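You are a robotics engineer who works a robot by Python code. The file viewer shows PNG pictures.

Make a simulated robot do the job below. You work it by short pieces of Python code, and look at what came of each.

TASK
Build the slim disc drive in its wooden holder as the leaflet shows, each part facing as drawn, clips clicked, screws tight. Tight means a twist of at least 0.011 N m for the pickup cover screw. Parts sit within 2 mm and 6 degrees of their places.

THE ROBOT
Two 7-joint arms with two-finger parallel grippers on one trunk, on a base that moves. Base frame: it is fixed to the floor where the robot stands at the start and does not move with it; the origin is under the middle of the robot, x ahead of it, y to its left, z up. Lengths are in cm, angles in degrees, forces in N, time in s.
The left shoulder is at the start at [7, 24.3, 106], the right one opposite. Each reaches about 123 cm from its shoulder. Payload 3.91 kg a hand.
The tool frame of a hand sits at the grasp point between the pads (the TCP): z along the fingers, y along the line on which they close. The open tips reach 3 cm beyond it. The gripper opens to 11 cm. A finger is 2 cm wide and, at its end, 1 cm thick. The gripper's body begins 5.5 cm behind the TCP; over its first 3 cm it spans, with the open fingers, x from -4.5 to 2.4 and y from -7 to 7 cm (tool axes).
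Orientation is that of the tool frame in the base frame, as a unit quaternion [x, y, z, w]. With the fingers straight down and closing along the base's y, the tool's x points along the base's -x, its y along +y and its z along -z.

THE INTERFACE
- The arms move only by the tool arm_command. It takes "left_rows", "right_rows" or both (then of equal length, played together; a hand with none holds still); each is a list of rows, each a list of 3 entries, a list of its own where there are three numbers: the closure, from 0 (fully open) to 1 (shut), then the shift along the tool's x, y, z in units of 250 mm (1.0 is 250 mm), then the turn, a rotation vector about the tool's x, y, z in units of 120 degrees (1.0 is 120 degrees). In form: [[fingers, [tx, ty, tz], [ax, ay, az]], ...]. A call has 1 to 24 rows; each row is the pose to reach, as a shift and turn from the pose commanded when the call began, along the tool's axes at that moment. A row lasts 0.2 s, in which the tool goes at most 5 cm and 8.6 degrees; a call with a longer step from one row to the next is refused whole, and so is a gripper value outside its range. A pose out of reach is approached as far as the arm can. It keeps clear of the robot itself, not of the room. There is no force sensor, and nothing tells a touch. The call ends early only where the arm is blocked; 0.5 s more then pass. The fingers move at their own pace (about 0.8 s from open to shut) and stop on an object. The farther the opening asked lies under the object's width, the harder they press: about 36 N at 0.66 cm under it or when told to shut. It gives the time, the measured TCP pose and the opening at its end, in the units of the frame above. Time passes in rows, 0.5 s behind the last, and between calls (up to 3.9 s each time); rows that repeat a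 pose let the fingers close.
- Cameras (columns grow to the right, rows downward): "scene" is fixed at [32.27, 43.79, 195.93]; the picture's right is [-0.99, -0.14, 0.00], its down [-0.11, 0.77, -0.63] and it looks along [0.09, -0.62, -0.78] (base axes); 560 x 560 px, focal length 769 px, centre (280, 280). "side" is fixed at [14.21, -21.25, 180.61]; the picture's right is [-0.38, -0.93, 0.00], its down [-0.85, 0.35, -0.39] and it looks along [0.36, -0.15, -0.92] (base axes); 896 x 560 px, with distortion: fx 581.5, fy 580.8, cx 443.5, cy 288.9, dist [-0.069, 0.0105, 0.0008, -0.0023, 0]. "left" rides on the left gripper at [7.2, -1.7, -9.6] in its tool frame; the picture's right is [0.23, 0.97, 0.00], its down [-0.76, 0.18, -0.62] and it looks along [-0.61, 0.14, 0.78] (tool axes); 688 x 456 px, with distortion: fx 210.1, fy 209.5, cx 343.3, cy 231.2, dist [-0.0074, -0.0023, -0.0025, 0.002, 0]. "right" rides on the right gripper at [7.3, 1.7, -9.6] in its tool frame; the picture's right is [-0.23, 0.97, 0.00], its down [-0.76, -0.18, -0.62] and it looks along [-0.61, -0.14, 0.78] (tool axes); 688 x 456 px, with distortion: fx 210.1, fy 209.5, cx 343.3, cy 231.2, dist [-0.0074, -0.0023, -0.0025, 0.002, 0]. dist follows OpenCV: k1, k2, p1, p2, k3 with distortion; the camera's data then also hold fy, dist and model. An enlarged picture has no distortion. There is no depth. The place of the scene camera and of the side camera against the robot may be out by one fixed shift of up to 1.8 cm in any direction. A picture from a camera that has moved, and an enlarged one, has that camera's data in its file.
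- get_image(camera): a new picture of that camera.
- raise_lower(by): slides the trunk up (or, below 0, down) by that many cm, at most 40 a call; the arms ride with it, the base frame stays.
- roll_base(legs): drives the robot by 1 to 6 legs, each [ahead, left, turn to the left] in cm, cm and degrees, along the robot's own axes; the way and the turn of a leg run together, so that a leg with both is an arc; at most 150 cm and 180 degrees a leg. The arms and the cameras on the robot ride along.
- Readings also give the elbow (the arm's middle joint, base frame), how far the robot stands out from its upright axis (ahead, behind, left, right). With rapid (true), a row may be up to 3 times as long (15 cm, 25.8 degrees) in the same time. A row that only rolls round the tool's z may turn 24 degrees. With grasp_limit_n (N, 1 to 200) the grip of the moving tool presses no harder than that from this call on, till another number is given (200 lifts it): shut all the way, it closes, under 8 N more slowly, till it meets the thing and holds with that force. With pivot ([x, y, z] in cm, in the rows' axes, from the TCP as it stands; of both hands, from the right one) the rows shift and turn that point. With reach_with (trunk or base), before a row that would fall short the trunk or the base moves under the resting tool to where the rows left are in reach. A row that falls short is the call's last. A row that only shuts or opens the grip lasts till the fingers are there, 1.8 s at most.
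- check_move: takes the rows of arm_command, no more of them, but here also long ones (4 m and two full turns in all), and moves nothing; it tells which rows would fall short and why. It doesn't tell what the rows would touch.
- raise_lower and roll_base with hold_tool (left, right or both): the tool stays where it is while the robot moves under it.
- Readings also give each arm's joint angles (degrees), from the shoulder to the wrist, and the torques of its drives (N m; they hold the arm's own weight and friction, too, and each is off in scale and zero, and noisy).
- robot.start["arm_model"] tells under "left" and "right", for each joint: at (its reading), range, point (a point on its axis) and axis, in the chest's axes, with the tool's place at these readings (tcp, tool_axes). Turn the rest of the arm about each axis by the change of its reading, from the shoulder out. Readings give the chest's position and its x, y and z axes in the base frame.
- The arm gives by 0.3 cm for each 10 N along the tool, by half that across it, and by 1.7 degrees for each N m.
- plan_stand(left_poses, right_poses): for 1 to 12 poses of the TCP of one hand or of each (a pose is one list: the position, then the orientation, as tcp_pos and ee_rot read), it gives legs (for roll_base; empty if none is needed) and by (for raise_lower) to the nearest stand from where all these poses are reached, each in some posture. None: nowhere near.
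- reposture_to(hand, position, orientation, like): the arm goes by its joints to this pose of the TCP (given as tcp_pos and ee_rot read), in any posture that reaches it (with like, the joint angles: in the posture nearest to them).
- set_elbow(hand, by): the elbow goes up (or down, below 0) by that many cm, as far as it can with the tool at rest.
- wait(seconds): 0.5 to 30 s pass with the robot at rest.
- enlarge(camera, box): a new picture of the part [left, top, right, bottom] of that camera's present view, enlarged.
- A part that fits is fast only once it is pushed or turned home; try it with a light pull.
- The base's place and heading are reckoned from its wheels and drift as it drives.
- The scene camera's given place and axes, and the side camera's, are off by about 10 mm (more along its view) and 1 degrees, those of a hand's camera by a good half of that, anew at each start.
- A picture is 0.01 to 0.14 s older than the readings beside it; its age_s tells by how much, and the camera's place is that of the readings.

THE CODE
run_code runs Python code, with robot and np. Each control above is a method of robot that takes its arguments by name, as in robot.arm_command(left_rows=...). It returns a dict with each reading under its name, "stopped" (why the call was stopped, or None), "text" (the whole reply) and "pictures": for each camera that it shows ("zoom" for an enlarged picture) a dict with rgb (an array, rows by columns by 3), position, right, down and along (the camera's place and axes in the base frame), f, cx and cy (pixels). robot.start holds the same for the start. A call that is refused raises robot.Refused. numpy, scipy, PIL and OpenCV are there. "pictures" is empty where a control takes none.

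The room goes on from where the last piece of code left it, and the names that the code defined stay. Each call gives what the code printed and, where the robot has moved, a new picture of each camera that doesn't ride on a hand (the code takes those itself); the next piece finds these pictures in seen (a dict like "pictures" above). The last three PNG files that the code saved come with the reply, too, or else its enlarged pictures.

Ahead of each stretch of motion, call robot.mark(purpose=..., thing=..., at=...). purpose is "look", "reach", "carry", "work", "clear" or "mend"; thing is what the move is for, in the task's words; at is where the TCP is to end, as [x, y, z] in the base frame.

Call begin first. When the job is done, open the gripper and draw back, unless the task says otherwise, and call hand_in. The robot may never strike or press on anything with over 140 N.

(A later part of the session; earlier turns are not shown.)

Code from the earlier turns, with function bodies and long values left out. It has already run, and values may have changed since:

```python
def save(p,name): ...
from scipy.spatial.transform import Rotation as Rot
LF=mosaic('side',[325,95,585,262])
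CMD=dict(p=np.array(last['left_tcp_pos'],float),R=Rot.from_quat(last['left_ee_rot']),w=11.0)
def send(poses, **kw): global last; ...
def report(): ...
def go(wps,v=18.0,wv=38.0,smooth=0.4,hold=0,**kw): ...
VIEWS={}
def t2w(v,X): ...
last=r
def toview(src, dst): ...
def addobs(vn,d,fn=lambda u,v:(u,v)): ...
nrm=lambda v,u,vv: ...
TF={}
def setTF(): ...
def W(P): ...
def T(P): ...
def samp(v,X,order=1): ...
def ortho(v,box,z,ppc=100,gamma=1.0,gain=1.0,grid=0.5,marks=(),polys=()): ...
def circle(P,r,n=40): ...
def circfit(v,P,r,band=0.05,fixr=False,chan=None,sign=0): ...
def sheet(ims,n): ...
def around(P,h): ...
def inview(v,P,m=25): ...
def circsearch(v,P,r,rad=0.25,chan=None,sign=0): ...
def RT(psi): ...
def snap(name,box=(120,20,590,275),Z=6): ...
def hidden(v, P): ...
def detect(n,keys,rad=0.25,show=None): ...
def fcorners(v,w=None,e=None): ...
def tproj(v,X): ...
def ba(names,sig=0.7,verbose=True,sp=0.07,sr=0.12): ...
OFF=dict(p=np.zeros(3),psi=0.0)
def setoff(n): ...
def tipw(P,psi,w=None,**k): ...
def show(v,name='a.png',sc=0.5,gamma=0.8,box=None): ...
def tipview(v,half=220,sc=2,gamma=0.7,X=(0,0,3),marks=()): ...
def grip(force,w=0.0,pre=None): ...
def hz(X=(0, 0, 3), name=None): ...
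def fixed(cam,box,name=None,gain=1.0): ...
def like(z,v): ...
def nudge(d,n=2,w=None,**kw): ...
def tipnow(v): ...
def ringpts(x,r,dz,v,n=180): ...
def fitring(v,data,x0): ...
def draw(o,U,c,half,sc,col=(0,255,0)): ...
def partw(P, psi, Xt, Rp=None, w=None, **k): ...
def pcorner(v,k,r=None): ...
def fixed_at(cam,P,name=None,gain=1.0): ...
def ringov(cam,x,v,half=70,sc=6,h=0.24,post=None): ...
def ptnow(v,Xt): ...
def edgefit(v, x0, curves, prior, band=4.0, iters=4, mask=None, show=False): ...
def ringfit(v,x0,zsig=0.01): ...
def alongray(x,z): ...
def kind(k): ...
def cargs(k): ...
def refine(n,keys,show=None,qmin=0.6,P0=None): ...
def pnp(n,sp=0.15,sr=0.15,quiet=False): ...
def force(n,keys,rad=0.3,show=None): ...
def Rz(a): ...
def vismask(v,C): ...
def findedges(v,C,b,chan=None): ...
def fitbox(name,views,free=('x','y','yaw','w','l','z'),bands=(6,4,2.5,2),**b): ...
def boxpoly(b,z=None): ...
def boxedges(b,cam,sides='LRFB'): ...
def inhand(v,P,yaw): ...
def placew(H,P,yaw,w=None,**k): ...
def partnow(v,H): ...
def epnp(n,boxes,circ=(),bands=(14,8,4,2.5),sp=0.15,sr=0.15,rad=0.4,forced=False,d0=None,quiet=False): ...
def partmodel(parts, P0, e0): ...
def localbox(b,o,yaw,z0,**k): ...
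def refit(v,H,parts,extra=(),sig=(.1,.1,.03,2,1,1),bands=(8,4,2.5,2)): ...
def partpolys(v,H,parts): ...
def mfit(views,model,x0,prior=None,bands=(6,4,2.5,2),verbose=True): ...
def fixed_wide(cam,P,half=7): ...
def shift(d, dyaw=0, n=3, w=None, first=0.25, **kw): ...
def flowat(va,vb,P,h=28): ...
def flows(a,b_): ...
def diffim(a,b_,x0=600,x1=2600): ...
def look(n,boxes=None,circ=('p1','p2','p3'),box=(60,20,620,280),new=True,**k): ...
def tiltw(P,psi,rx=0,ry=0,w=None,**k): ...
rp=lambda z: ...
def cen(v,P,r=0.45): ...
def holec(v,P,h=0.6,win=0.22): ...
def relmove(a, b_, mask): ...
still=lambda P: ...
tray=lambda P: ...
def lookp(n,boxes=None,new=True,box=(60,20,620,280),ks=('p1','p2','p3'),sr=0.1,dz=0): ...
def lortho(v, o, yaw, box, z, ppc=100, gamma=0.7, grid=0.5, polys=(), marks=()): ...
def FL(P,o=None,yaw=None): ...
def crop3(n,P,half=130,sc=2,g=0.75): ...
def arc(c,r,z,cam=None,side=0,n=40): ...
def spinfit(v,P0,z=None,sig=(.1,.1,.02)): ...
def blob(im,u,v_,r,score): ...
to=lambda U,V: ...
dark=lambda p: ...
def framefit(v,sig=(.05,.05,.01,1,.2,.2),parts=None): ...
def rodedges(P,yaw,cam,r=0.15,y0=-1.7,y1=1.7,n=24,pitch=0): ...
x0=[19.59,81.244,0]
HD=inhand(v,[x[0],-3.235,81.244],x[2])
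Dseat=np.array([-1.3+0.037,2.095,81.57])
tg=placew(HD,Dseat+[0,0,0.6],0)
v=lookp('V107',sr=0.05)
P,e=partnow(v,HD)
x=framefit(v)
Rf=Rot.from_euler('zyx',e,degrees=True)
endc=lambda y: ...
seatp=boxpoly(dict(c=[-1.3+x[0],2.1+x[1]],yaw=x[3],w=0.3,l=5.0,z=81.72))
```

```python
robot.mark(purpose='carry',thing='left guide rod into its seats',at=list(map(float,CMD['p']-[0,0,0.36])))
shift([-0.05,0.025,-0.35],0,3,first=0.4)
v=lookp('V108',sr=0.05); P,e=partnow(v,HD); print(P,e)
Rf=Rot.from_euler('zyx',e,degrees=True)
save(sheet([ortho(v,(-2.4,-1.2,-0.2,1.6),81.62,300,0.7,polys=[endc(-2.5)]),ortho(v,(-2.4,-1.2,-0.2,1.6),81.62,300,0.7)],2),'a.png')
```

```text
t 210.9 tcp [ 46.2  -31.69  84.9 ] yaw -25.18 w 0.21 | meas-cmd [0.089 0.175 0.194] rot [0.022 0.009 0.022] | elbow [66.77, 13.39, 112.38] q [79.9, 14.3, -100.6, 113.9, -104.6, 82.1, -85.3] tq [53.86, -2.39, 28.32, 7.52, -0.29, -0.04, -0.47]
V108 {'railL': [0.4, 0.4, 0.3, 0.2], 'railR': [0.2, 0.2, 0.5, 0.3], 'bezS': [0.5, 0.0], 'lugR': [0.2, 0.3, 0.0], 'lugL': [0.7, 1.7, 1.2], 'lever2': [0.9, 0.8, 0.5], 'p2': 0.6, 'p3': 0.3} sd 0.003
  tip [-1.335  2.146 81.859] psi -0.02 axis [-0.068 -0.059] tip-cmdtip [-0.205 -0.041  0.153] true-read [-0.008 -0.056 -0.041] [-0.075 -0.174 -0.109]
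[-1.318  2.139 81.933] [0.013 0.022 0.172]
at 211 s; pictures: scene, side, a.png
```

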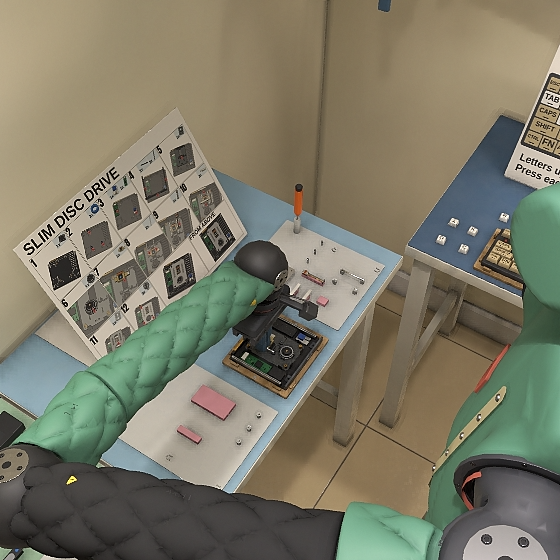

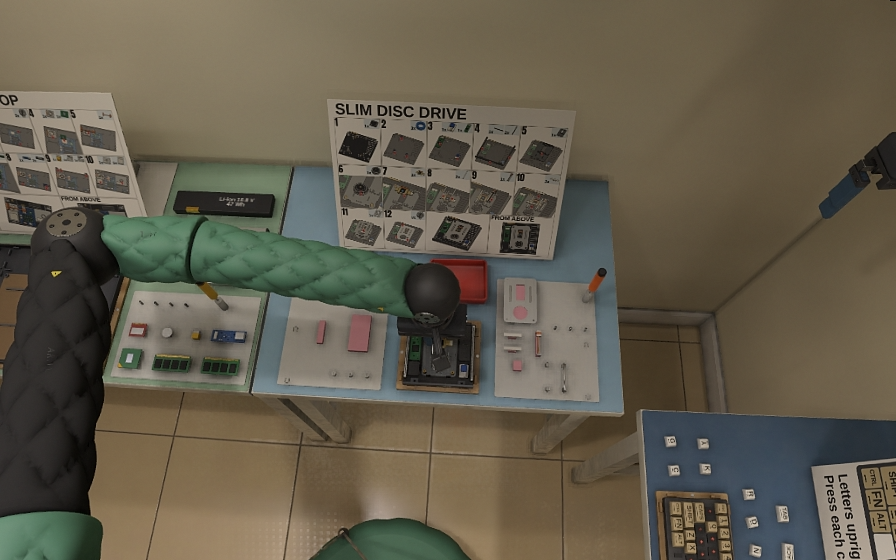

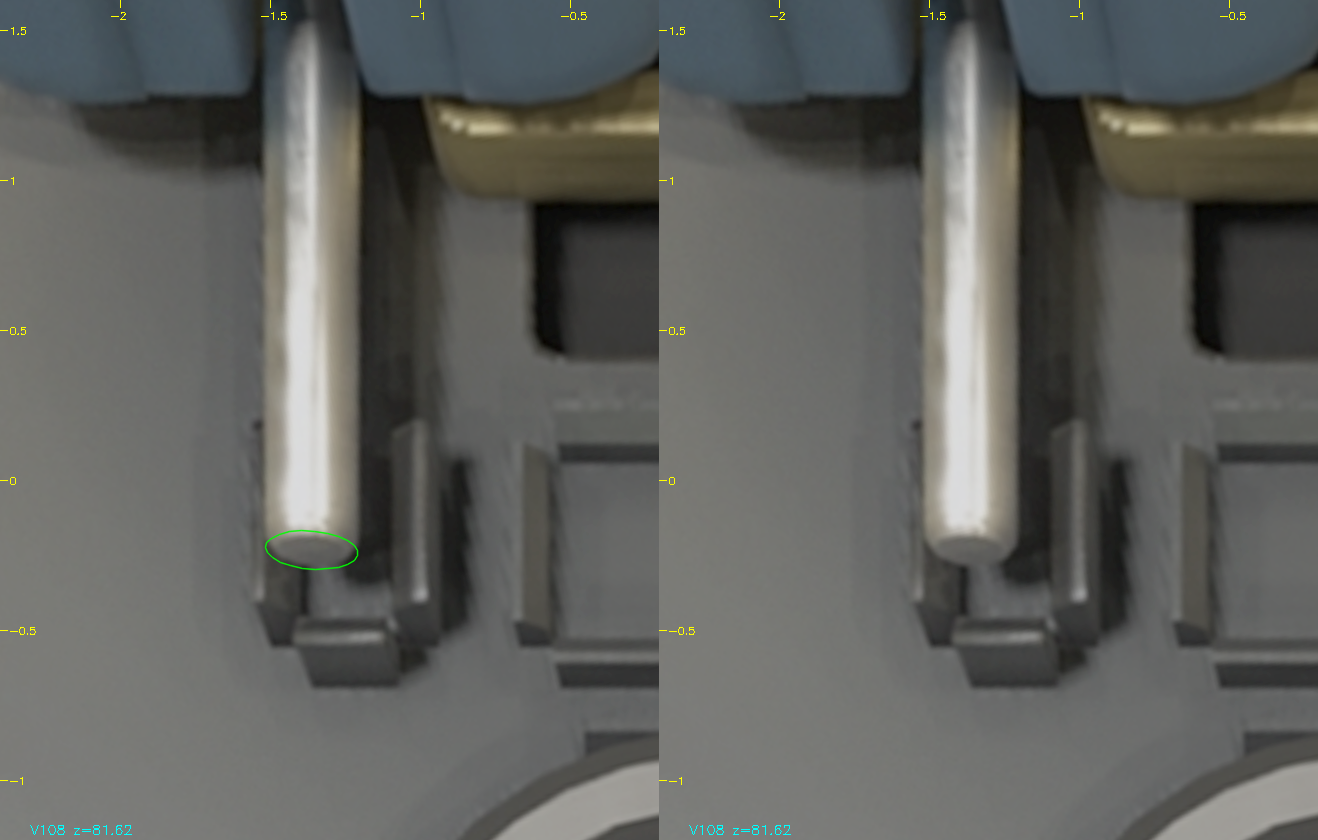

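```python
p0,R0=CMD['p']+TF['R'].apply([0.05,-0.035,-0.05]),CMD['R']
send([(p0,R0,0.08),(p0,R0,0.08),(p0,R0,0.55),(p0+[0,0,0.05],R0,0.55)]); report()
v=lookp('V109',sr=0.05)
x0=[-1.26,81.55,0]; x=mfit([v],lambda x,c:rodedges(np.array([x[0],2.1,x[1]]),x[2],c,y0=-1.8,y1=-0.6),x0,prior=lambda x:(x-x0)/np.array([.02,.2,.2]),bands=(6,4,2.5,2))
P=np.array([-1.263,2.095,81.55]); Rf=Rot.identity()
save(sheet([ortho(v,(-2.4,-1.2,-0.2,1.6),81.62,300,0.7,polys=[endc(-2.5)]),ortho(v,(-2.4,-1.2,-0.2,1.6),81.62,300,0.7)],2),'a.png'); save(tipview(v,260),'b.png')
```

```text
t 211.8 tcp [ 46.16 -31.73  84.89] yaw -25.18 w 0.65 | meas-cmd [0.102 0.165 0.184] rot [0.022 0.009 0.022] | elbow [66.95, 13.55, 111.85] q [79.9, 14.2, -100.6, 113.7, -104.6, 82.1, -85.4] tq [53.35, -1.39, 27.82, 8.46, -0.25, 0.24, -0.37]
V109 {'railL': [0.4, 0.4, 0.3, 0.2], 'railR': [0.2, 0.0, 0.3, 0.0], 'bezS': [0.6, 0.0], 'lugR': [0.2, 0.2, 0.0], 'lugL': [0.8, 1.6, 1.2], 'lever2': [0.7, 0.7, 0.8], 'p2': 0.6, 'p3': 0.3} sd 0.003
  tip [-1.288  2.183 81.769] psi -0.03 axis [-0.096 -0.117] tip-cmdtip [-0.207  0.032  0.064] true-read [-0.012  0.004 -0.121] [-0.025 -0.134 -0.123]
  fit [-1.263 81.559  0.027] n 48 med 0.06
at 212 s; pictures: scene, side, a.png, b.png
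```

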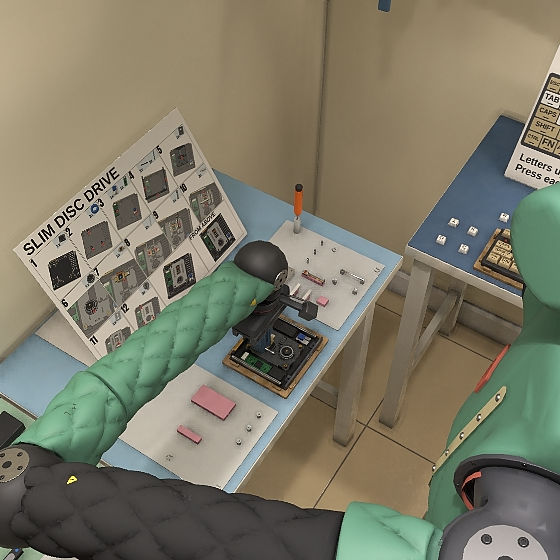

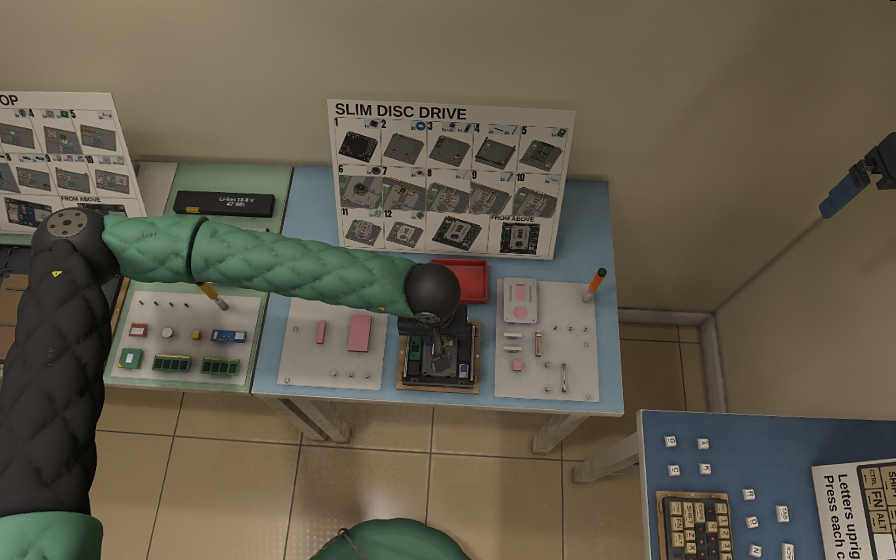

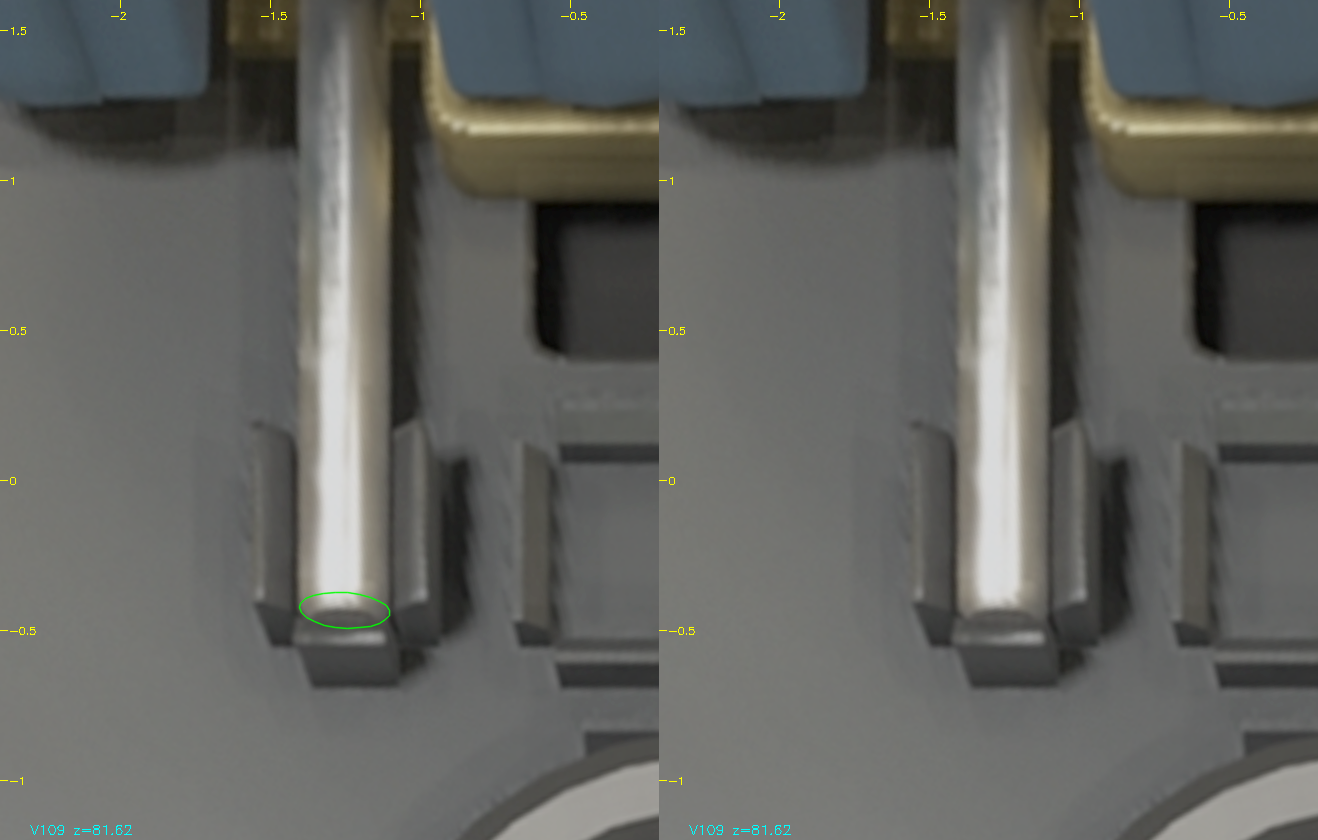

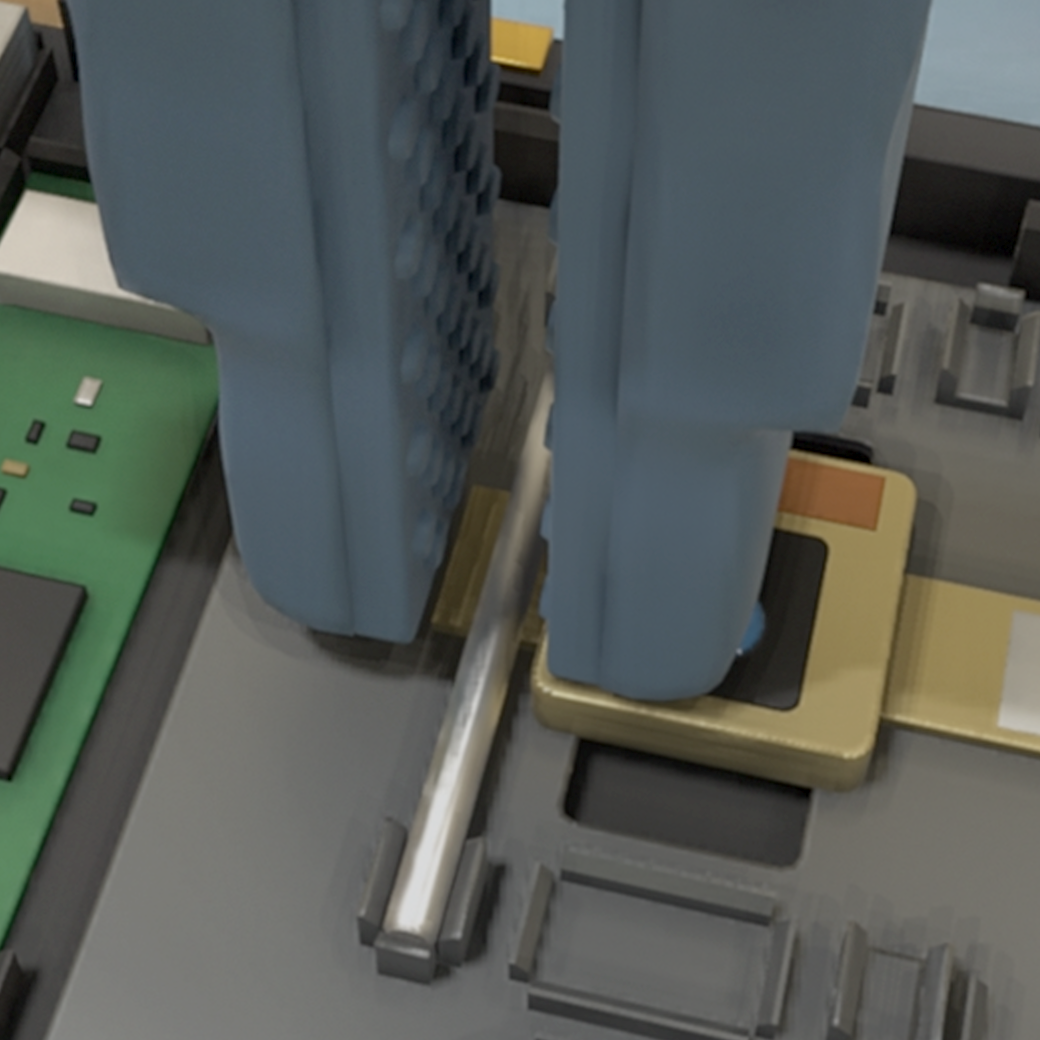

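```python
robot.mark(purpose='clear',thing='left guide rod',at=list(map(float,CMD['p']+[0,0,1.3])))
p0=CMD['p'].copy(); OFF['p']=np.array([-0.14,-0.05,0.04]); OFF['psi']=-0.1
P=np.array([22.582,-3.235,81.244]); tg=tipw(P+[-0.015,0,0.5],0.03,0.9)
robot.mark(purpose='reach',thing='second guide rod',at=list(map(float,tg['p'])))
go([dict(p=p0+[0,0,1.5],v=7),tipw(P+[-0.5,0.1,2.0],0,0.9),dict(tg,v=5)])
v=snap('V110',(60,20,620,280)); epnp('V110',['matR'],[],sr=0.08)
x0=[P[0],P[2],0]; x=mfit([v],lambda x,c:rodedges(np.array([x[0],-3.22,x[1]]),x[2],c),x0,prior=lambda x:(x-x0)/np.array([.1,.001,1]),bands=(4,2.5,2))
FS=fixed_at('side',[0,2,81.5]); FC=fixed_at('scene',[0,2,81.5])
save(ortho(v,(21.6,-6.3,23.6,-3.7),81.24,200,0.9),'a.png'); save(sheet([FS['rgb'],FC['rgb']],2),'b.png')
```

```text
t 214.6 tcp [ 31.02 -50.9   84.8 ] yaw -25.41 w 0.9 | meas-cmd [-0.047  0.22   0.096] rot [ 0.025  0.112 -0.262] | elbow [58.19, -8.54, 109.75] q [77.3, -11.2, -99.3, 96.6, -103.6, 84.4, -77.5] tq [50.81, -5.97, 29.6, 8.8, -0.39, 0.04, -0.32]
V110 {'matR': [0.0, 0.1, 0.0]} sd 0.013
  tip [22.63  -3.298 81.694] psi -0.08 axis [ 0.039 -0.136] tip-cmdtip [-0.077 -0.113 -0.01 ] true-read [ 0.1    0.03  -0.106] [-0.002  0.028  0.052]
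  fit [22.593 81.244  0.042] n 39 med 0.12
at 215 s; pictures: scene, side, a.png, b.png
```

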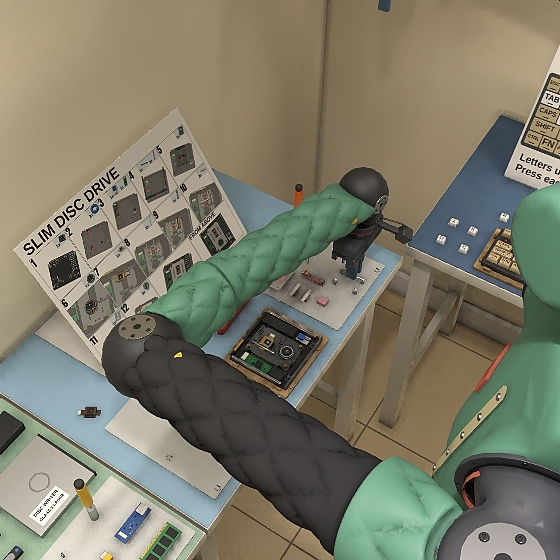

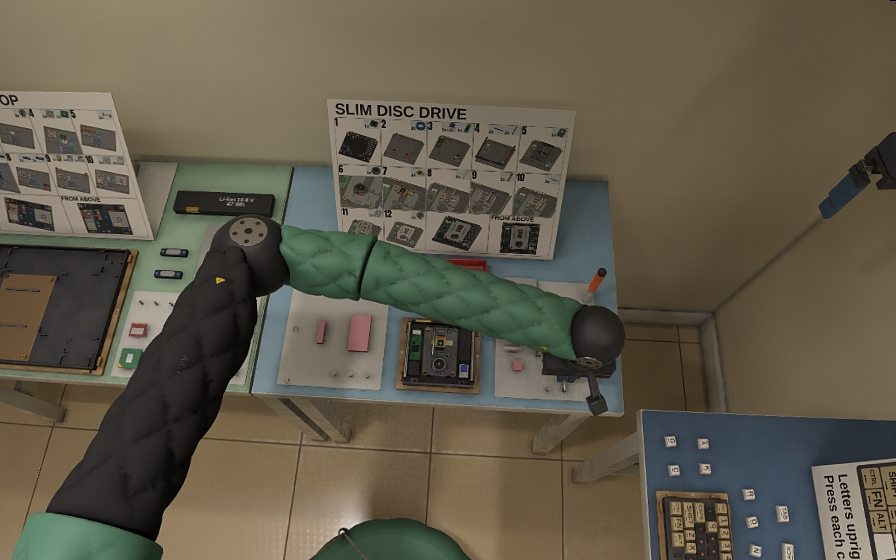

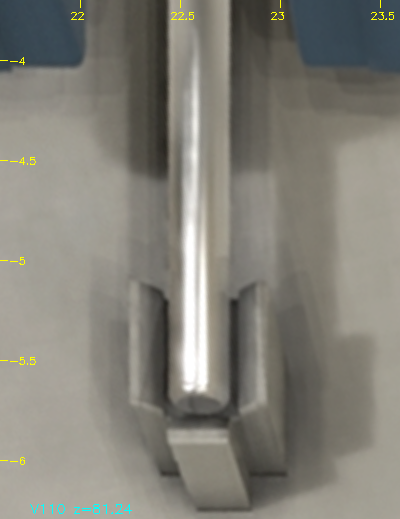

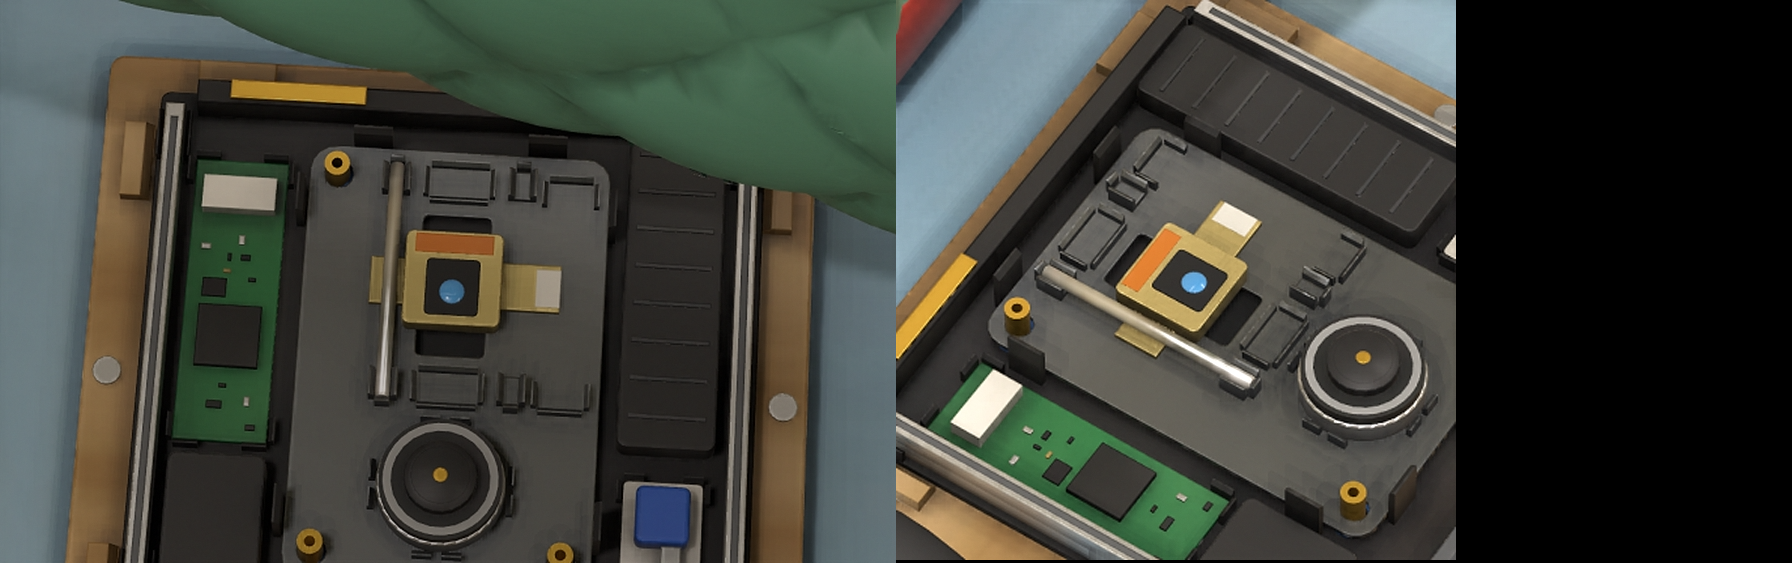

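```python
robot.mark(purpose='reach',thing='second guide rod',at=list(map(float,CMD['p']-[0,0,0.62])))
shift([-0.015,0.02,-0.62],0.05,3,w=0.75)
send([(CMD['p'],CMD['R'],0.08)],grasp_limit_n=10); report()
v=snap('V111',(60,20,620,280)); epnp('V111',['matR'],[],sr=0.08)
x0=[22.59,81.244,0]; x=mfit([v],lambda x,c:rodedges(np.array([x[0],-3.22,x[1]]),x[2],c,y0=-1.8,y1=-0.6),x0,prior=lambda x:(x-x0)/np.array([.1,.001,.2]),bands=(4,2.5,2))
HD=inhand(v,[x[0],-3.225,81.244],x[2]); print(HD[0])
if HD[0][2]<2.94 and 0.15<last['left_width']<0.35:
    Dseat=np.array([1.3+0.037,2.095,81.55]); OFF['p']=np.array([-0.19,-0.04,0.08]); OFF['psi']=-0.1
    tg=placew(HD,Dseat+[0,0,0.55],0)
    robot.mark(purpose='carry',thing='right guide rod to its seats',at=list(map(float,tg['p'])))
    go([dict(p=CMD['p']+[0,0,2.0],v=6),placew(HD,Dseat+[0.4,-0.1,1.6],0,v=15),dict(tg,v=4)])
    v=lookp('V112',sr=0.05); P,e=partnow(v,HD); print(P,e); x=framefit(v)
    Rf=Rot.from_euler('zyx',e,degrees=True)
    save(sheet([ortho(v,(0.2,-1.2,2.4,1.6),81.62,300,0.7,polys=[endc(-2.5)]),ortho(v,(-2.4,-1.2,0.4,5.2),81.55,130,0.7)],2),'a.png')
```

```text
t 215.5 tcp [ 30.97 -50.99  84.24] yaw -25.41 w 0.9 | meas-cmd [-0.121  0.124  0.156] rot [ 0.025  0.112 -0.312] | elbow [58.21, -8.42, 109.53] q [77.0, -11.1, -99.7, 96.5, -103.9, 84.1, -77.5] tq [51.36, -6.22, 29.95, 8.53, -0.21, 0.14, -0.33]
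t 216.9 tcp [ 30.97 -51.02  84.19] yaw -25.07 w 0.22 | meas-cmd [-0.121  0.094  0.106] rot [0.249 0.062 0.024] | elbow [58.14, -8.62, 109.52] q [77.0, -11.3, -99.8, 96.2, -103.7, 84.3, -77.4] tq [49.33, -6.14, 30.4, 9.02, -0.42, 0.34, -0.4]
V111 {'matR': [0.0, 0.0, 0.0]} sd 0.013
  tip [22.579 -3.299 81.117] psi 0.18 axis [-0.211 -0.176] tip-cmdtip [-0.113 -0.134  0.033] true-read [-0.068  0.025 -0.073] [ 0.017  0.007 -0.019]
  fit [22.603 81.244  0.018] n 24 med 0.01
[-0.074 -0.024  2.873]
t 219.8 tcp [ 44.8  -34.11  85.1 ] yaw -25.07 w 0.22 | meas-cmd [-0.067  0.089  0.207] rot [-0.017 -0.007 -0.063] | elbow [66.51, 10.79, 112.05] q [79.7, 11.4, -100.2, 112.1, -104.3, 82.7, -84.1] tq [53.89, -1.1, 29.12, 8.3, -0.3, 0.39, -0.53]
V112 pnp {'p1': 0.3, 'p2': 0.2, 'p3': 0.1} true-read [-0.118  0.042 -0.06 ] [0.006 0.002 0.021]
  tip [ 1.334  2.006 82.04 ] psi 0.22 axis [ -0.2    -0.157 -57.299] tip-cmdtip [-0.169 -0.055  0.146]
[ 1.358  2.08  82.166] [ 0.058 -0.01   0.019]
  fit [ 0.036 -0.006 -0.005 -0.004 -0.034  0.182] n 77 med 0.24
at 220 s; pictures: scene, side, a.png
```

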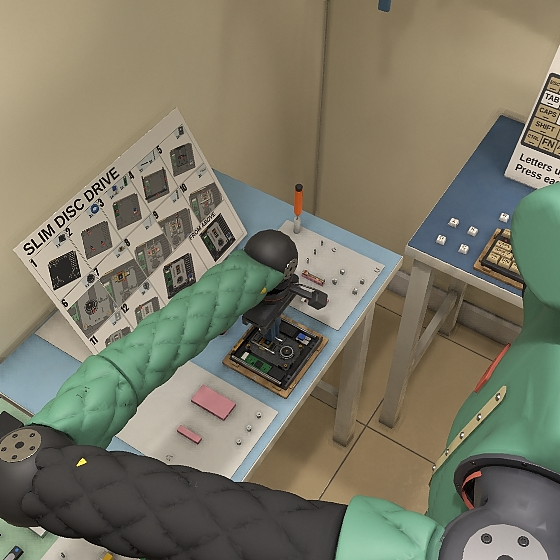

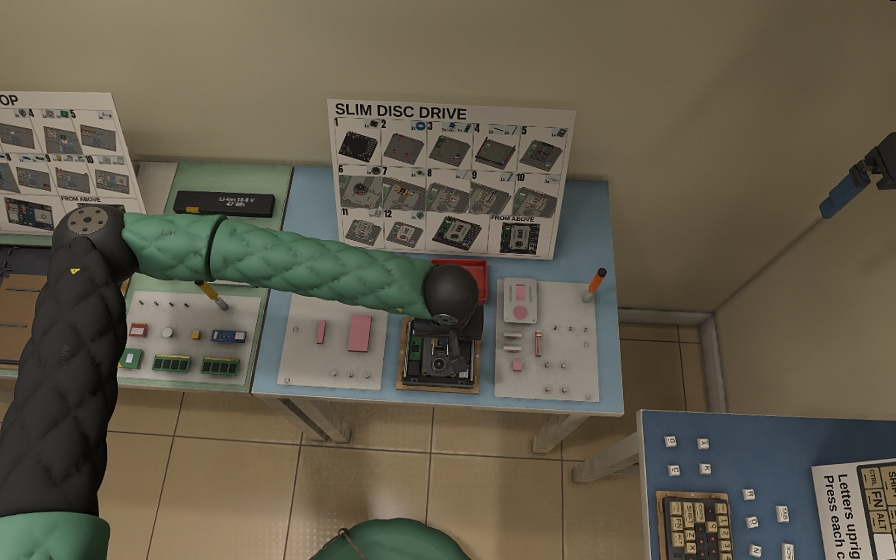

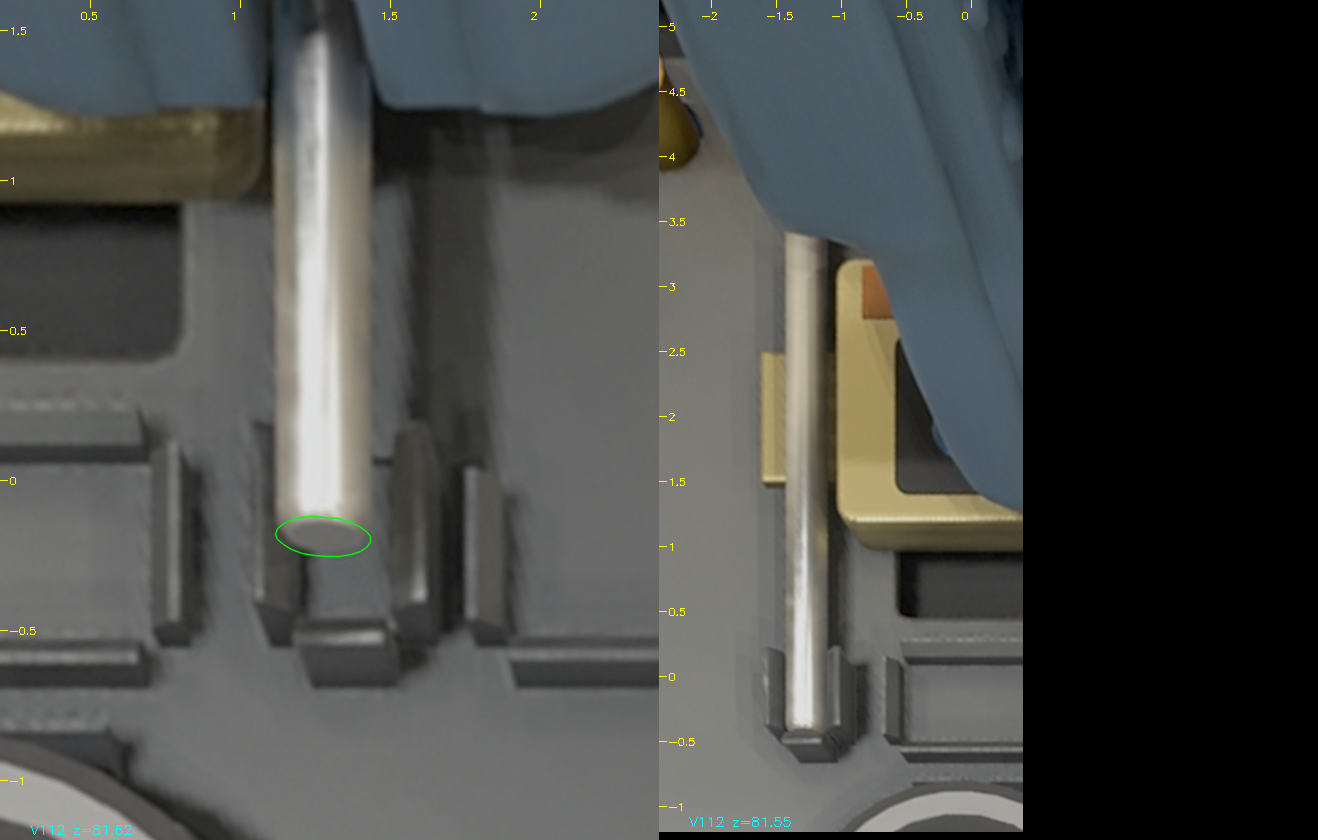

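```python
robot.mark(purpose='carry',thing='right guide rod into its seats',at=list(map(float,CMD['p']-[0,0,0.2])))
p0,R0=CMD['p']+TF['R'].apply([-0.005,0.005,-0.19]),CMD['R']
send([(p0,R0,0.08),(p0,R0,0.08),(p0,R0,0.55),(p0+[0,0,0.05],R0,0.55)]); report()
v=lookp('V113',sr=0.05)
P=np.array([1.337,2.095,81.55]); Rf=Rot.identity()
save(sheet([ortho(v,(0.2,-1.2,2.4,1.6),81.62,300,0.7,polys=[endc(-2.5)]),ortho(v,(0.2,-1.2,2.4,1.6),81.62,300,0.7)],2),'a.png')
RVS=[VIEWS[n] for n in('V63s','V73s','V83s','V93s','V68s','V110')]
save(sheet([ortho(v_,(16.2,-0.6,19.6,6.4),81.3,85,0.8) for v_ in RVS],6),'b.png')
save(sheet([crop3(n,[17.7,3,81.2],170,2) for n in('V73s','V83s','V68s')],3),'c.png')
```

```text
t 221.0 tcp [ 44.85 -34.06  84.84] yaw -25.07 w 0.54 | meas-cmd [-0.024  0.136  0.087] rot [ 0.12   0.08  -0.063] | elbow [66.5, 10.7, 111.63] q [79.6, 11.3, -100.3, 111.8, -104.3, 82.6, -84.3] tq [53.27, -3.48, 27.15, 9.71, -0.44, 0.24, -0.4]
V113 {'gold': [0.6, 0.6, 0.6], 'railL': [0.3, 0.2, 0.2, 0.1], 'railR': [0.3, 0.2, 0.4, 0.3], 'bezS': [1.6, 0.1], 'lugR': [2.1, 0.5, 0.2], 'lugL': [None, 1.1, 1.3], 'lever2': [0.9, 0.9, 2.6], 'p3': 0.4} sd 0.004
  tip [ 1.338  2.076 81.81 ] psi 0.20 axis [-0.26  -0.167] tip-cmdtip [-0.16   0.01   0.057] true-read [-0.044  0.089 -0.03 ] [-0.079 -0.109 -0.006]
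at 221 s; pictures: scene, side, a.png, b.png
```

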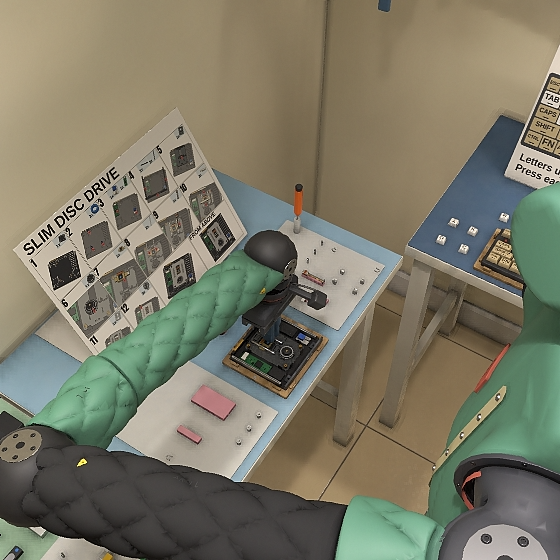

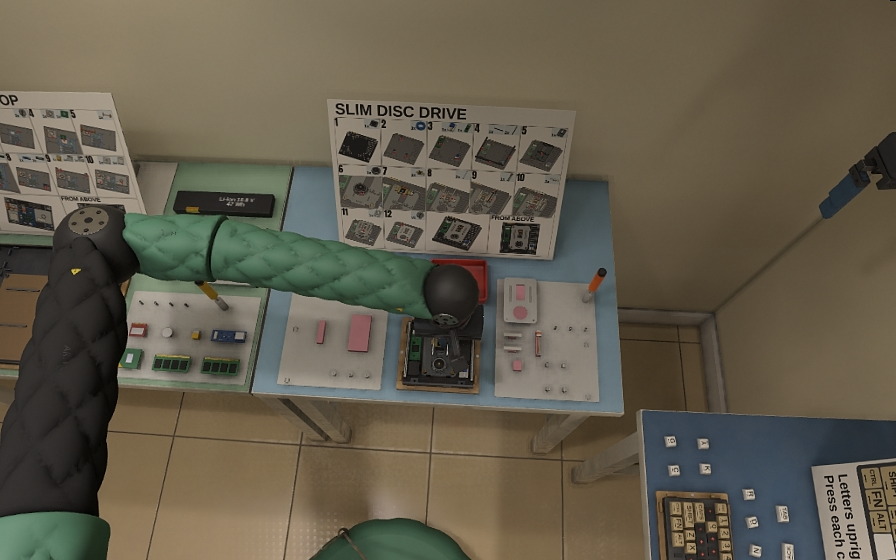

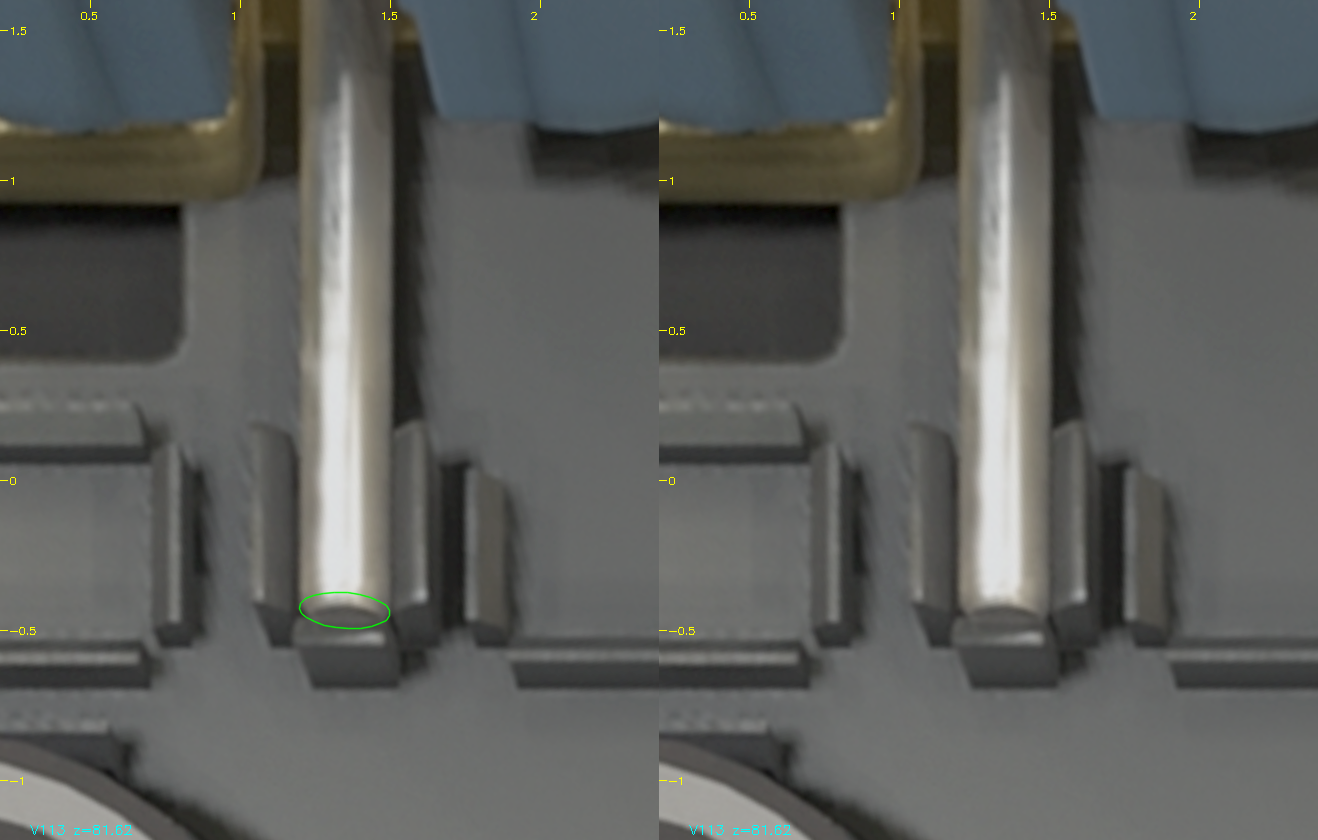

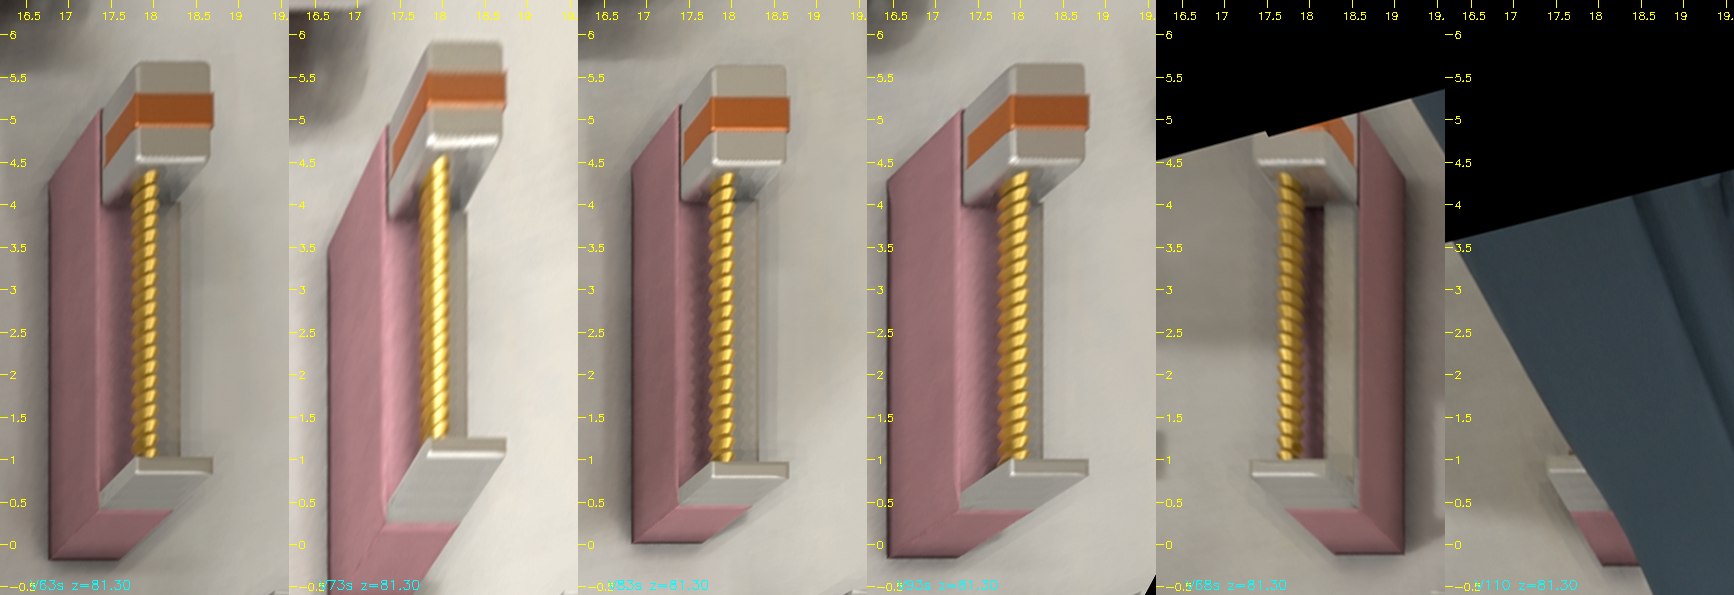

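```python
import inspect
ims=[ortho(VIEWS[n],(16.5,-0.2,19.5,6.2),81.62,ppc=130,gamma=0.8) for n in ['V63s','V73s','V83s','V93s','V98','V99']]
save(sheet(ims[:3],3),'a.png'); save(sheet(ims[3:],3),'b.png')
for n in ['V63s','V73s','V83s','V93s','V68s','V98','V99','V105','V106','V107']:
    print(n,T(VIEWS[n]['position']))
```

```text
V63s [  6.499 -10.429  94.594]
V73s [  7.744 -15.299  91.337]
V83s [ 7.785 -7.363 94.026]
V93s [ 1.813 -9.881 94.527]
V68s [28.039 -9.116 94.248]
V98 [16.123 -9.172 94.506]
V99 [16.032 -9.067 93.979]
V105 [ 21.407 -10.914  93.685]
V106 [ 21.5   -10.959  94.087]
V107 [ 0.648 -5.649 94.671]
at 221 s; pictures: a.png, b.png
```

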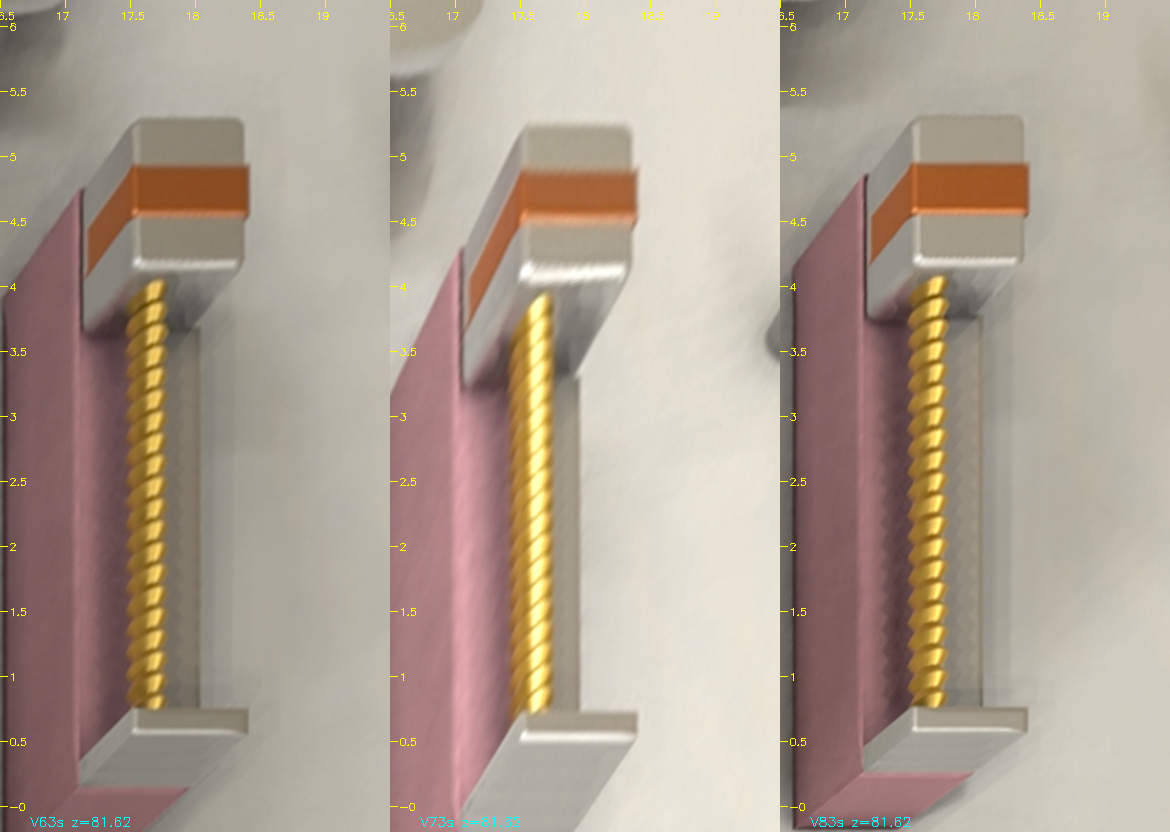

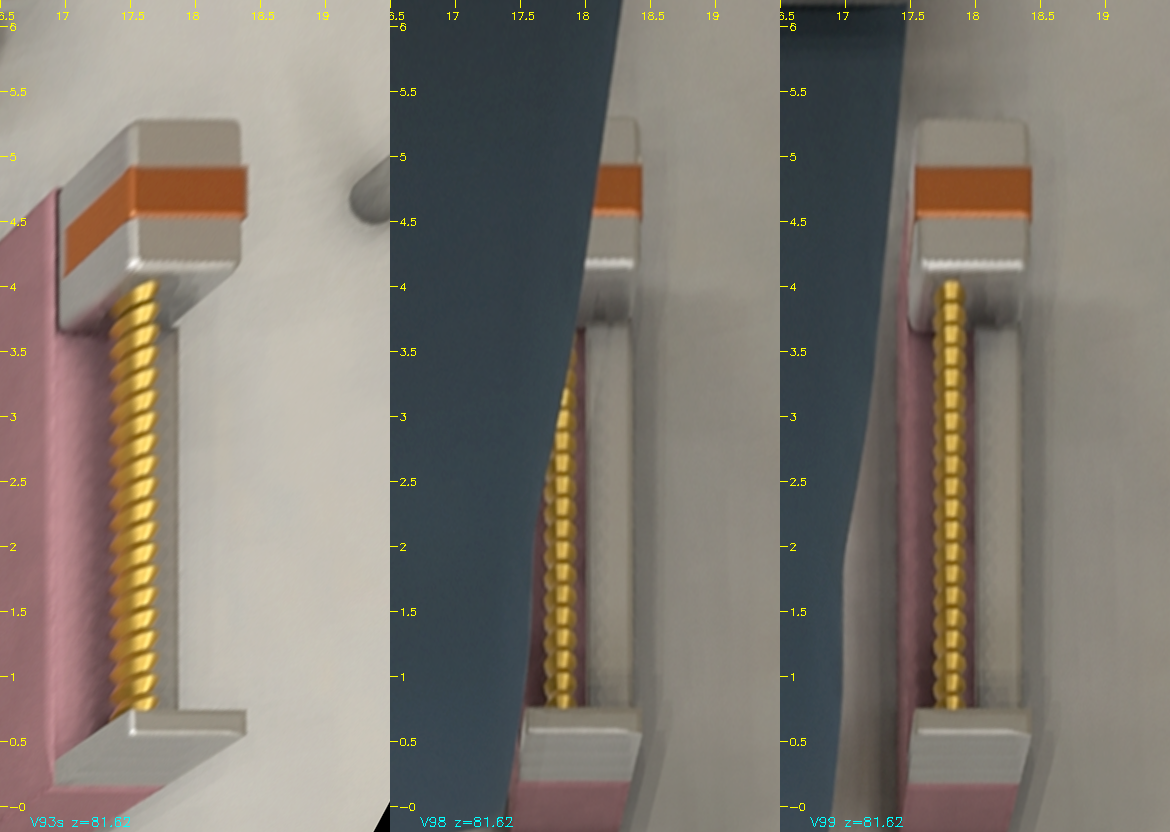

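```python
print(type(LF), LF.keys() if isinstance(LF,dict) else getattr(LF,'shape',None))
import glob; print(sorted(glob.glob('*.png')))
for n in VIEWS:
    if n.startswith('V') and int(''.join(c for c in n if c.isdigit()))>=86: print(n,T(VIEWS[n]['position']).round(1),end='; ')
```

```text
<class 'dict'> dict_keys(['position', 'right', 'down', 'along', 'rgb', 'f', 'cx', 'cy', 'cam'])
['a.png', 'b.png', 'c.png']
V86 [-7.6  2.5 94.5]; V87 [-7.6  2.6 93.6]; V88 [ 7.7  0.2 94.8]; V89 [ 7.7  0.2 93.8]; V90 [ 7.7  0.3 93.9]; V91 [ 17.6 -13.5  94.2]; V92 [ 17.5 -13.6  93.1]; V93 [ 1.8 -9.9 94.5]; V94 [ 1.8 -9.9 94.2]; V95 [  1.9 -10.   93.9]; V96 [  1.8 -10.   94.3]; V97 [  2. -10.  94.]; V91s [ 17.7 -13.5  94.2]; V93s [ 1.8 -9.9 94.5]; V94s [ 1.8 -9.9 94.2]; V98 [16.1 -9.2 94.5]; V99 [16.  -9.1 94. ]; V100 [ 1.7 -5.6 94.3]; V101 [ 1.9 -5.5 94.1]; V102 [ 1.9 -5.6 94. ]; V103 [ 1.9 -5.6 94.1]; V104 [ 21.4 -11.   94.2]; V105 [ 21.4 -10.9  93.7]; V106 [ 21.5 -11.   94.1]; V107 [ 0.6 -5.6 94.7]; V108 [ 0.5 -5.6 94.3]; V109 [ 0.6 -5.5 94.3]; V110 [ 24.5 -11.   94.2]; V111 [ 24.5 -11.   93.6]; V112 [ 3.3 -5.7 94.5]; V113 [ 3.3 -5.6 94.3];
at 221 s; pictures: none, as the robot has not moved
```

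```python
print(LF['rgb'].shape)
save(LF['rgb'],'a.png')
ims=[ortho(VIEWS[n],(-1.5,-1.2,4,5.8),81.4,ppc=100,gamma=0.7) for n in ['V86','V88','V93','V107']]
save(sheet(ims,2),'b.png')
```

```text
(1011, 1570, 3)
at 221 s; pictures: a.png, b.png
```

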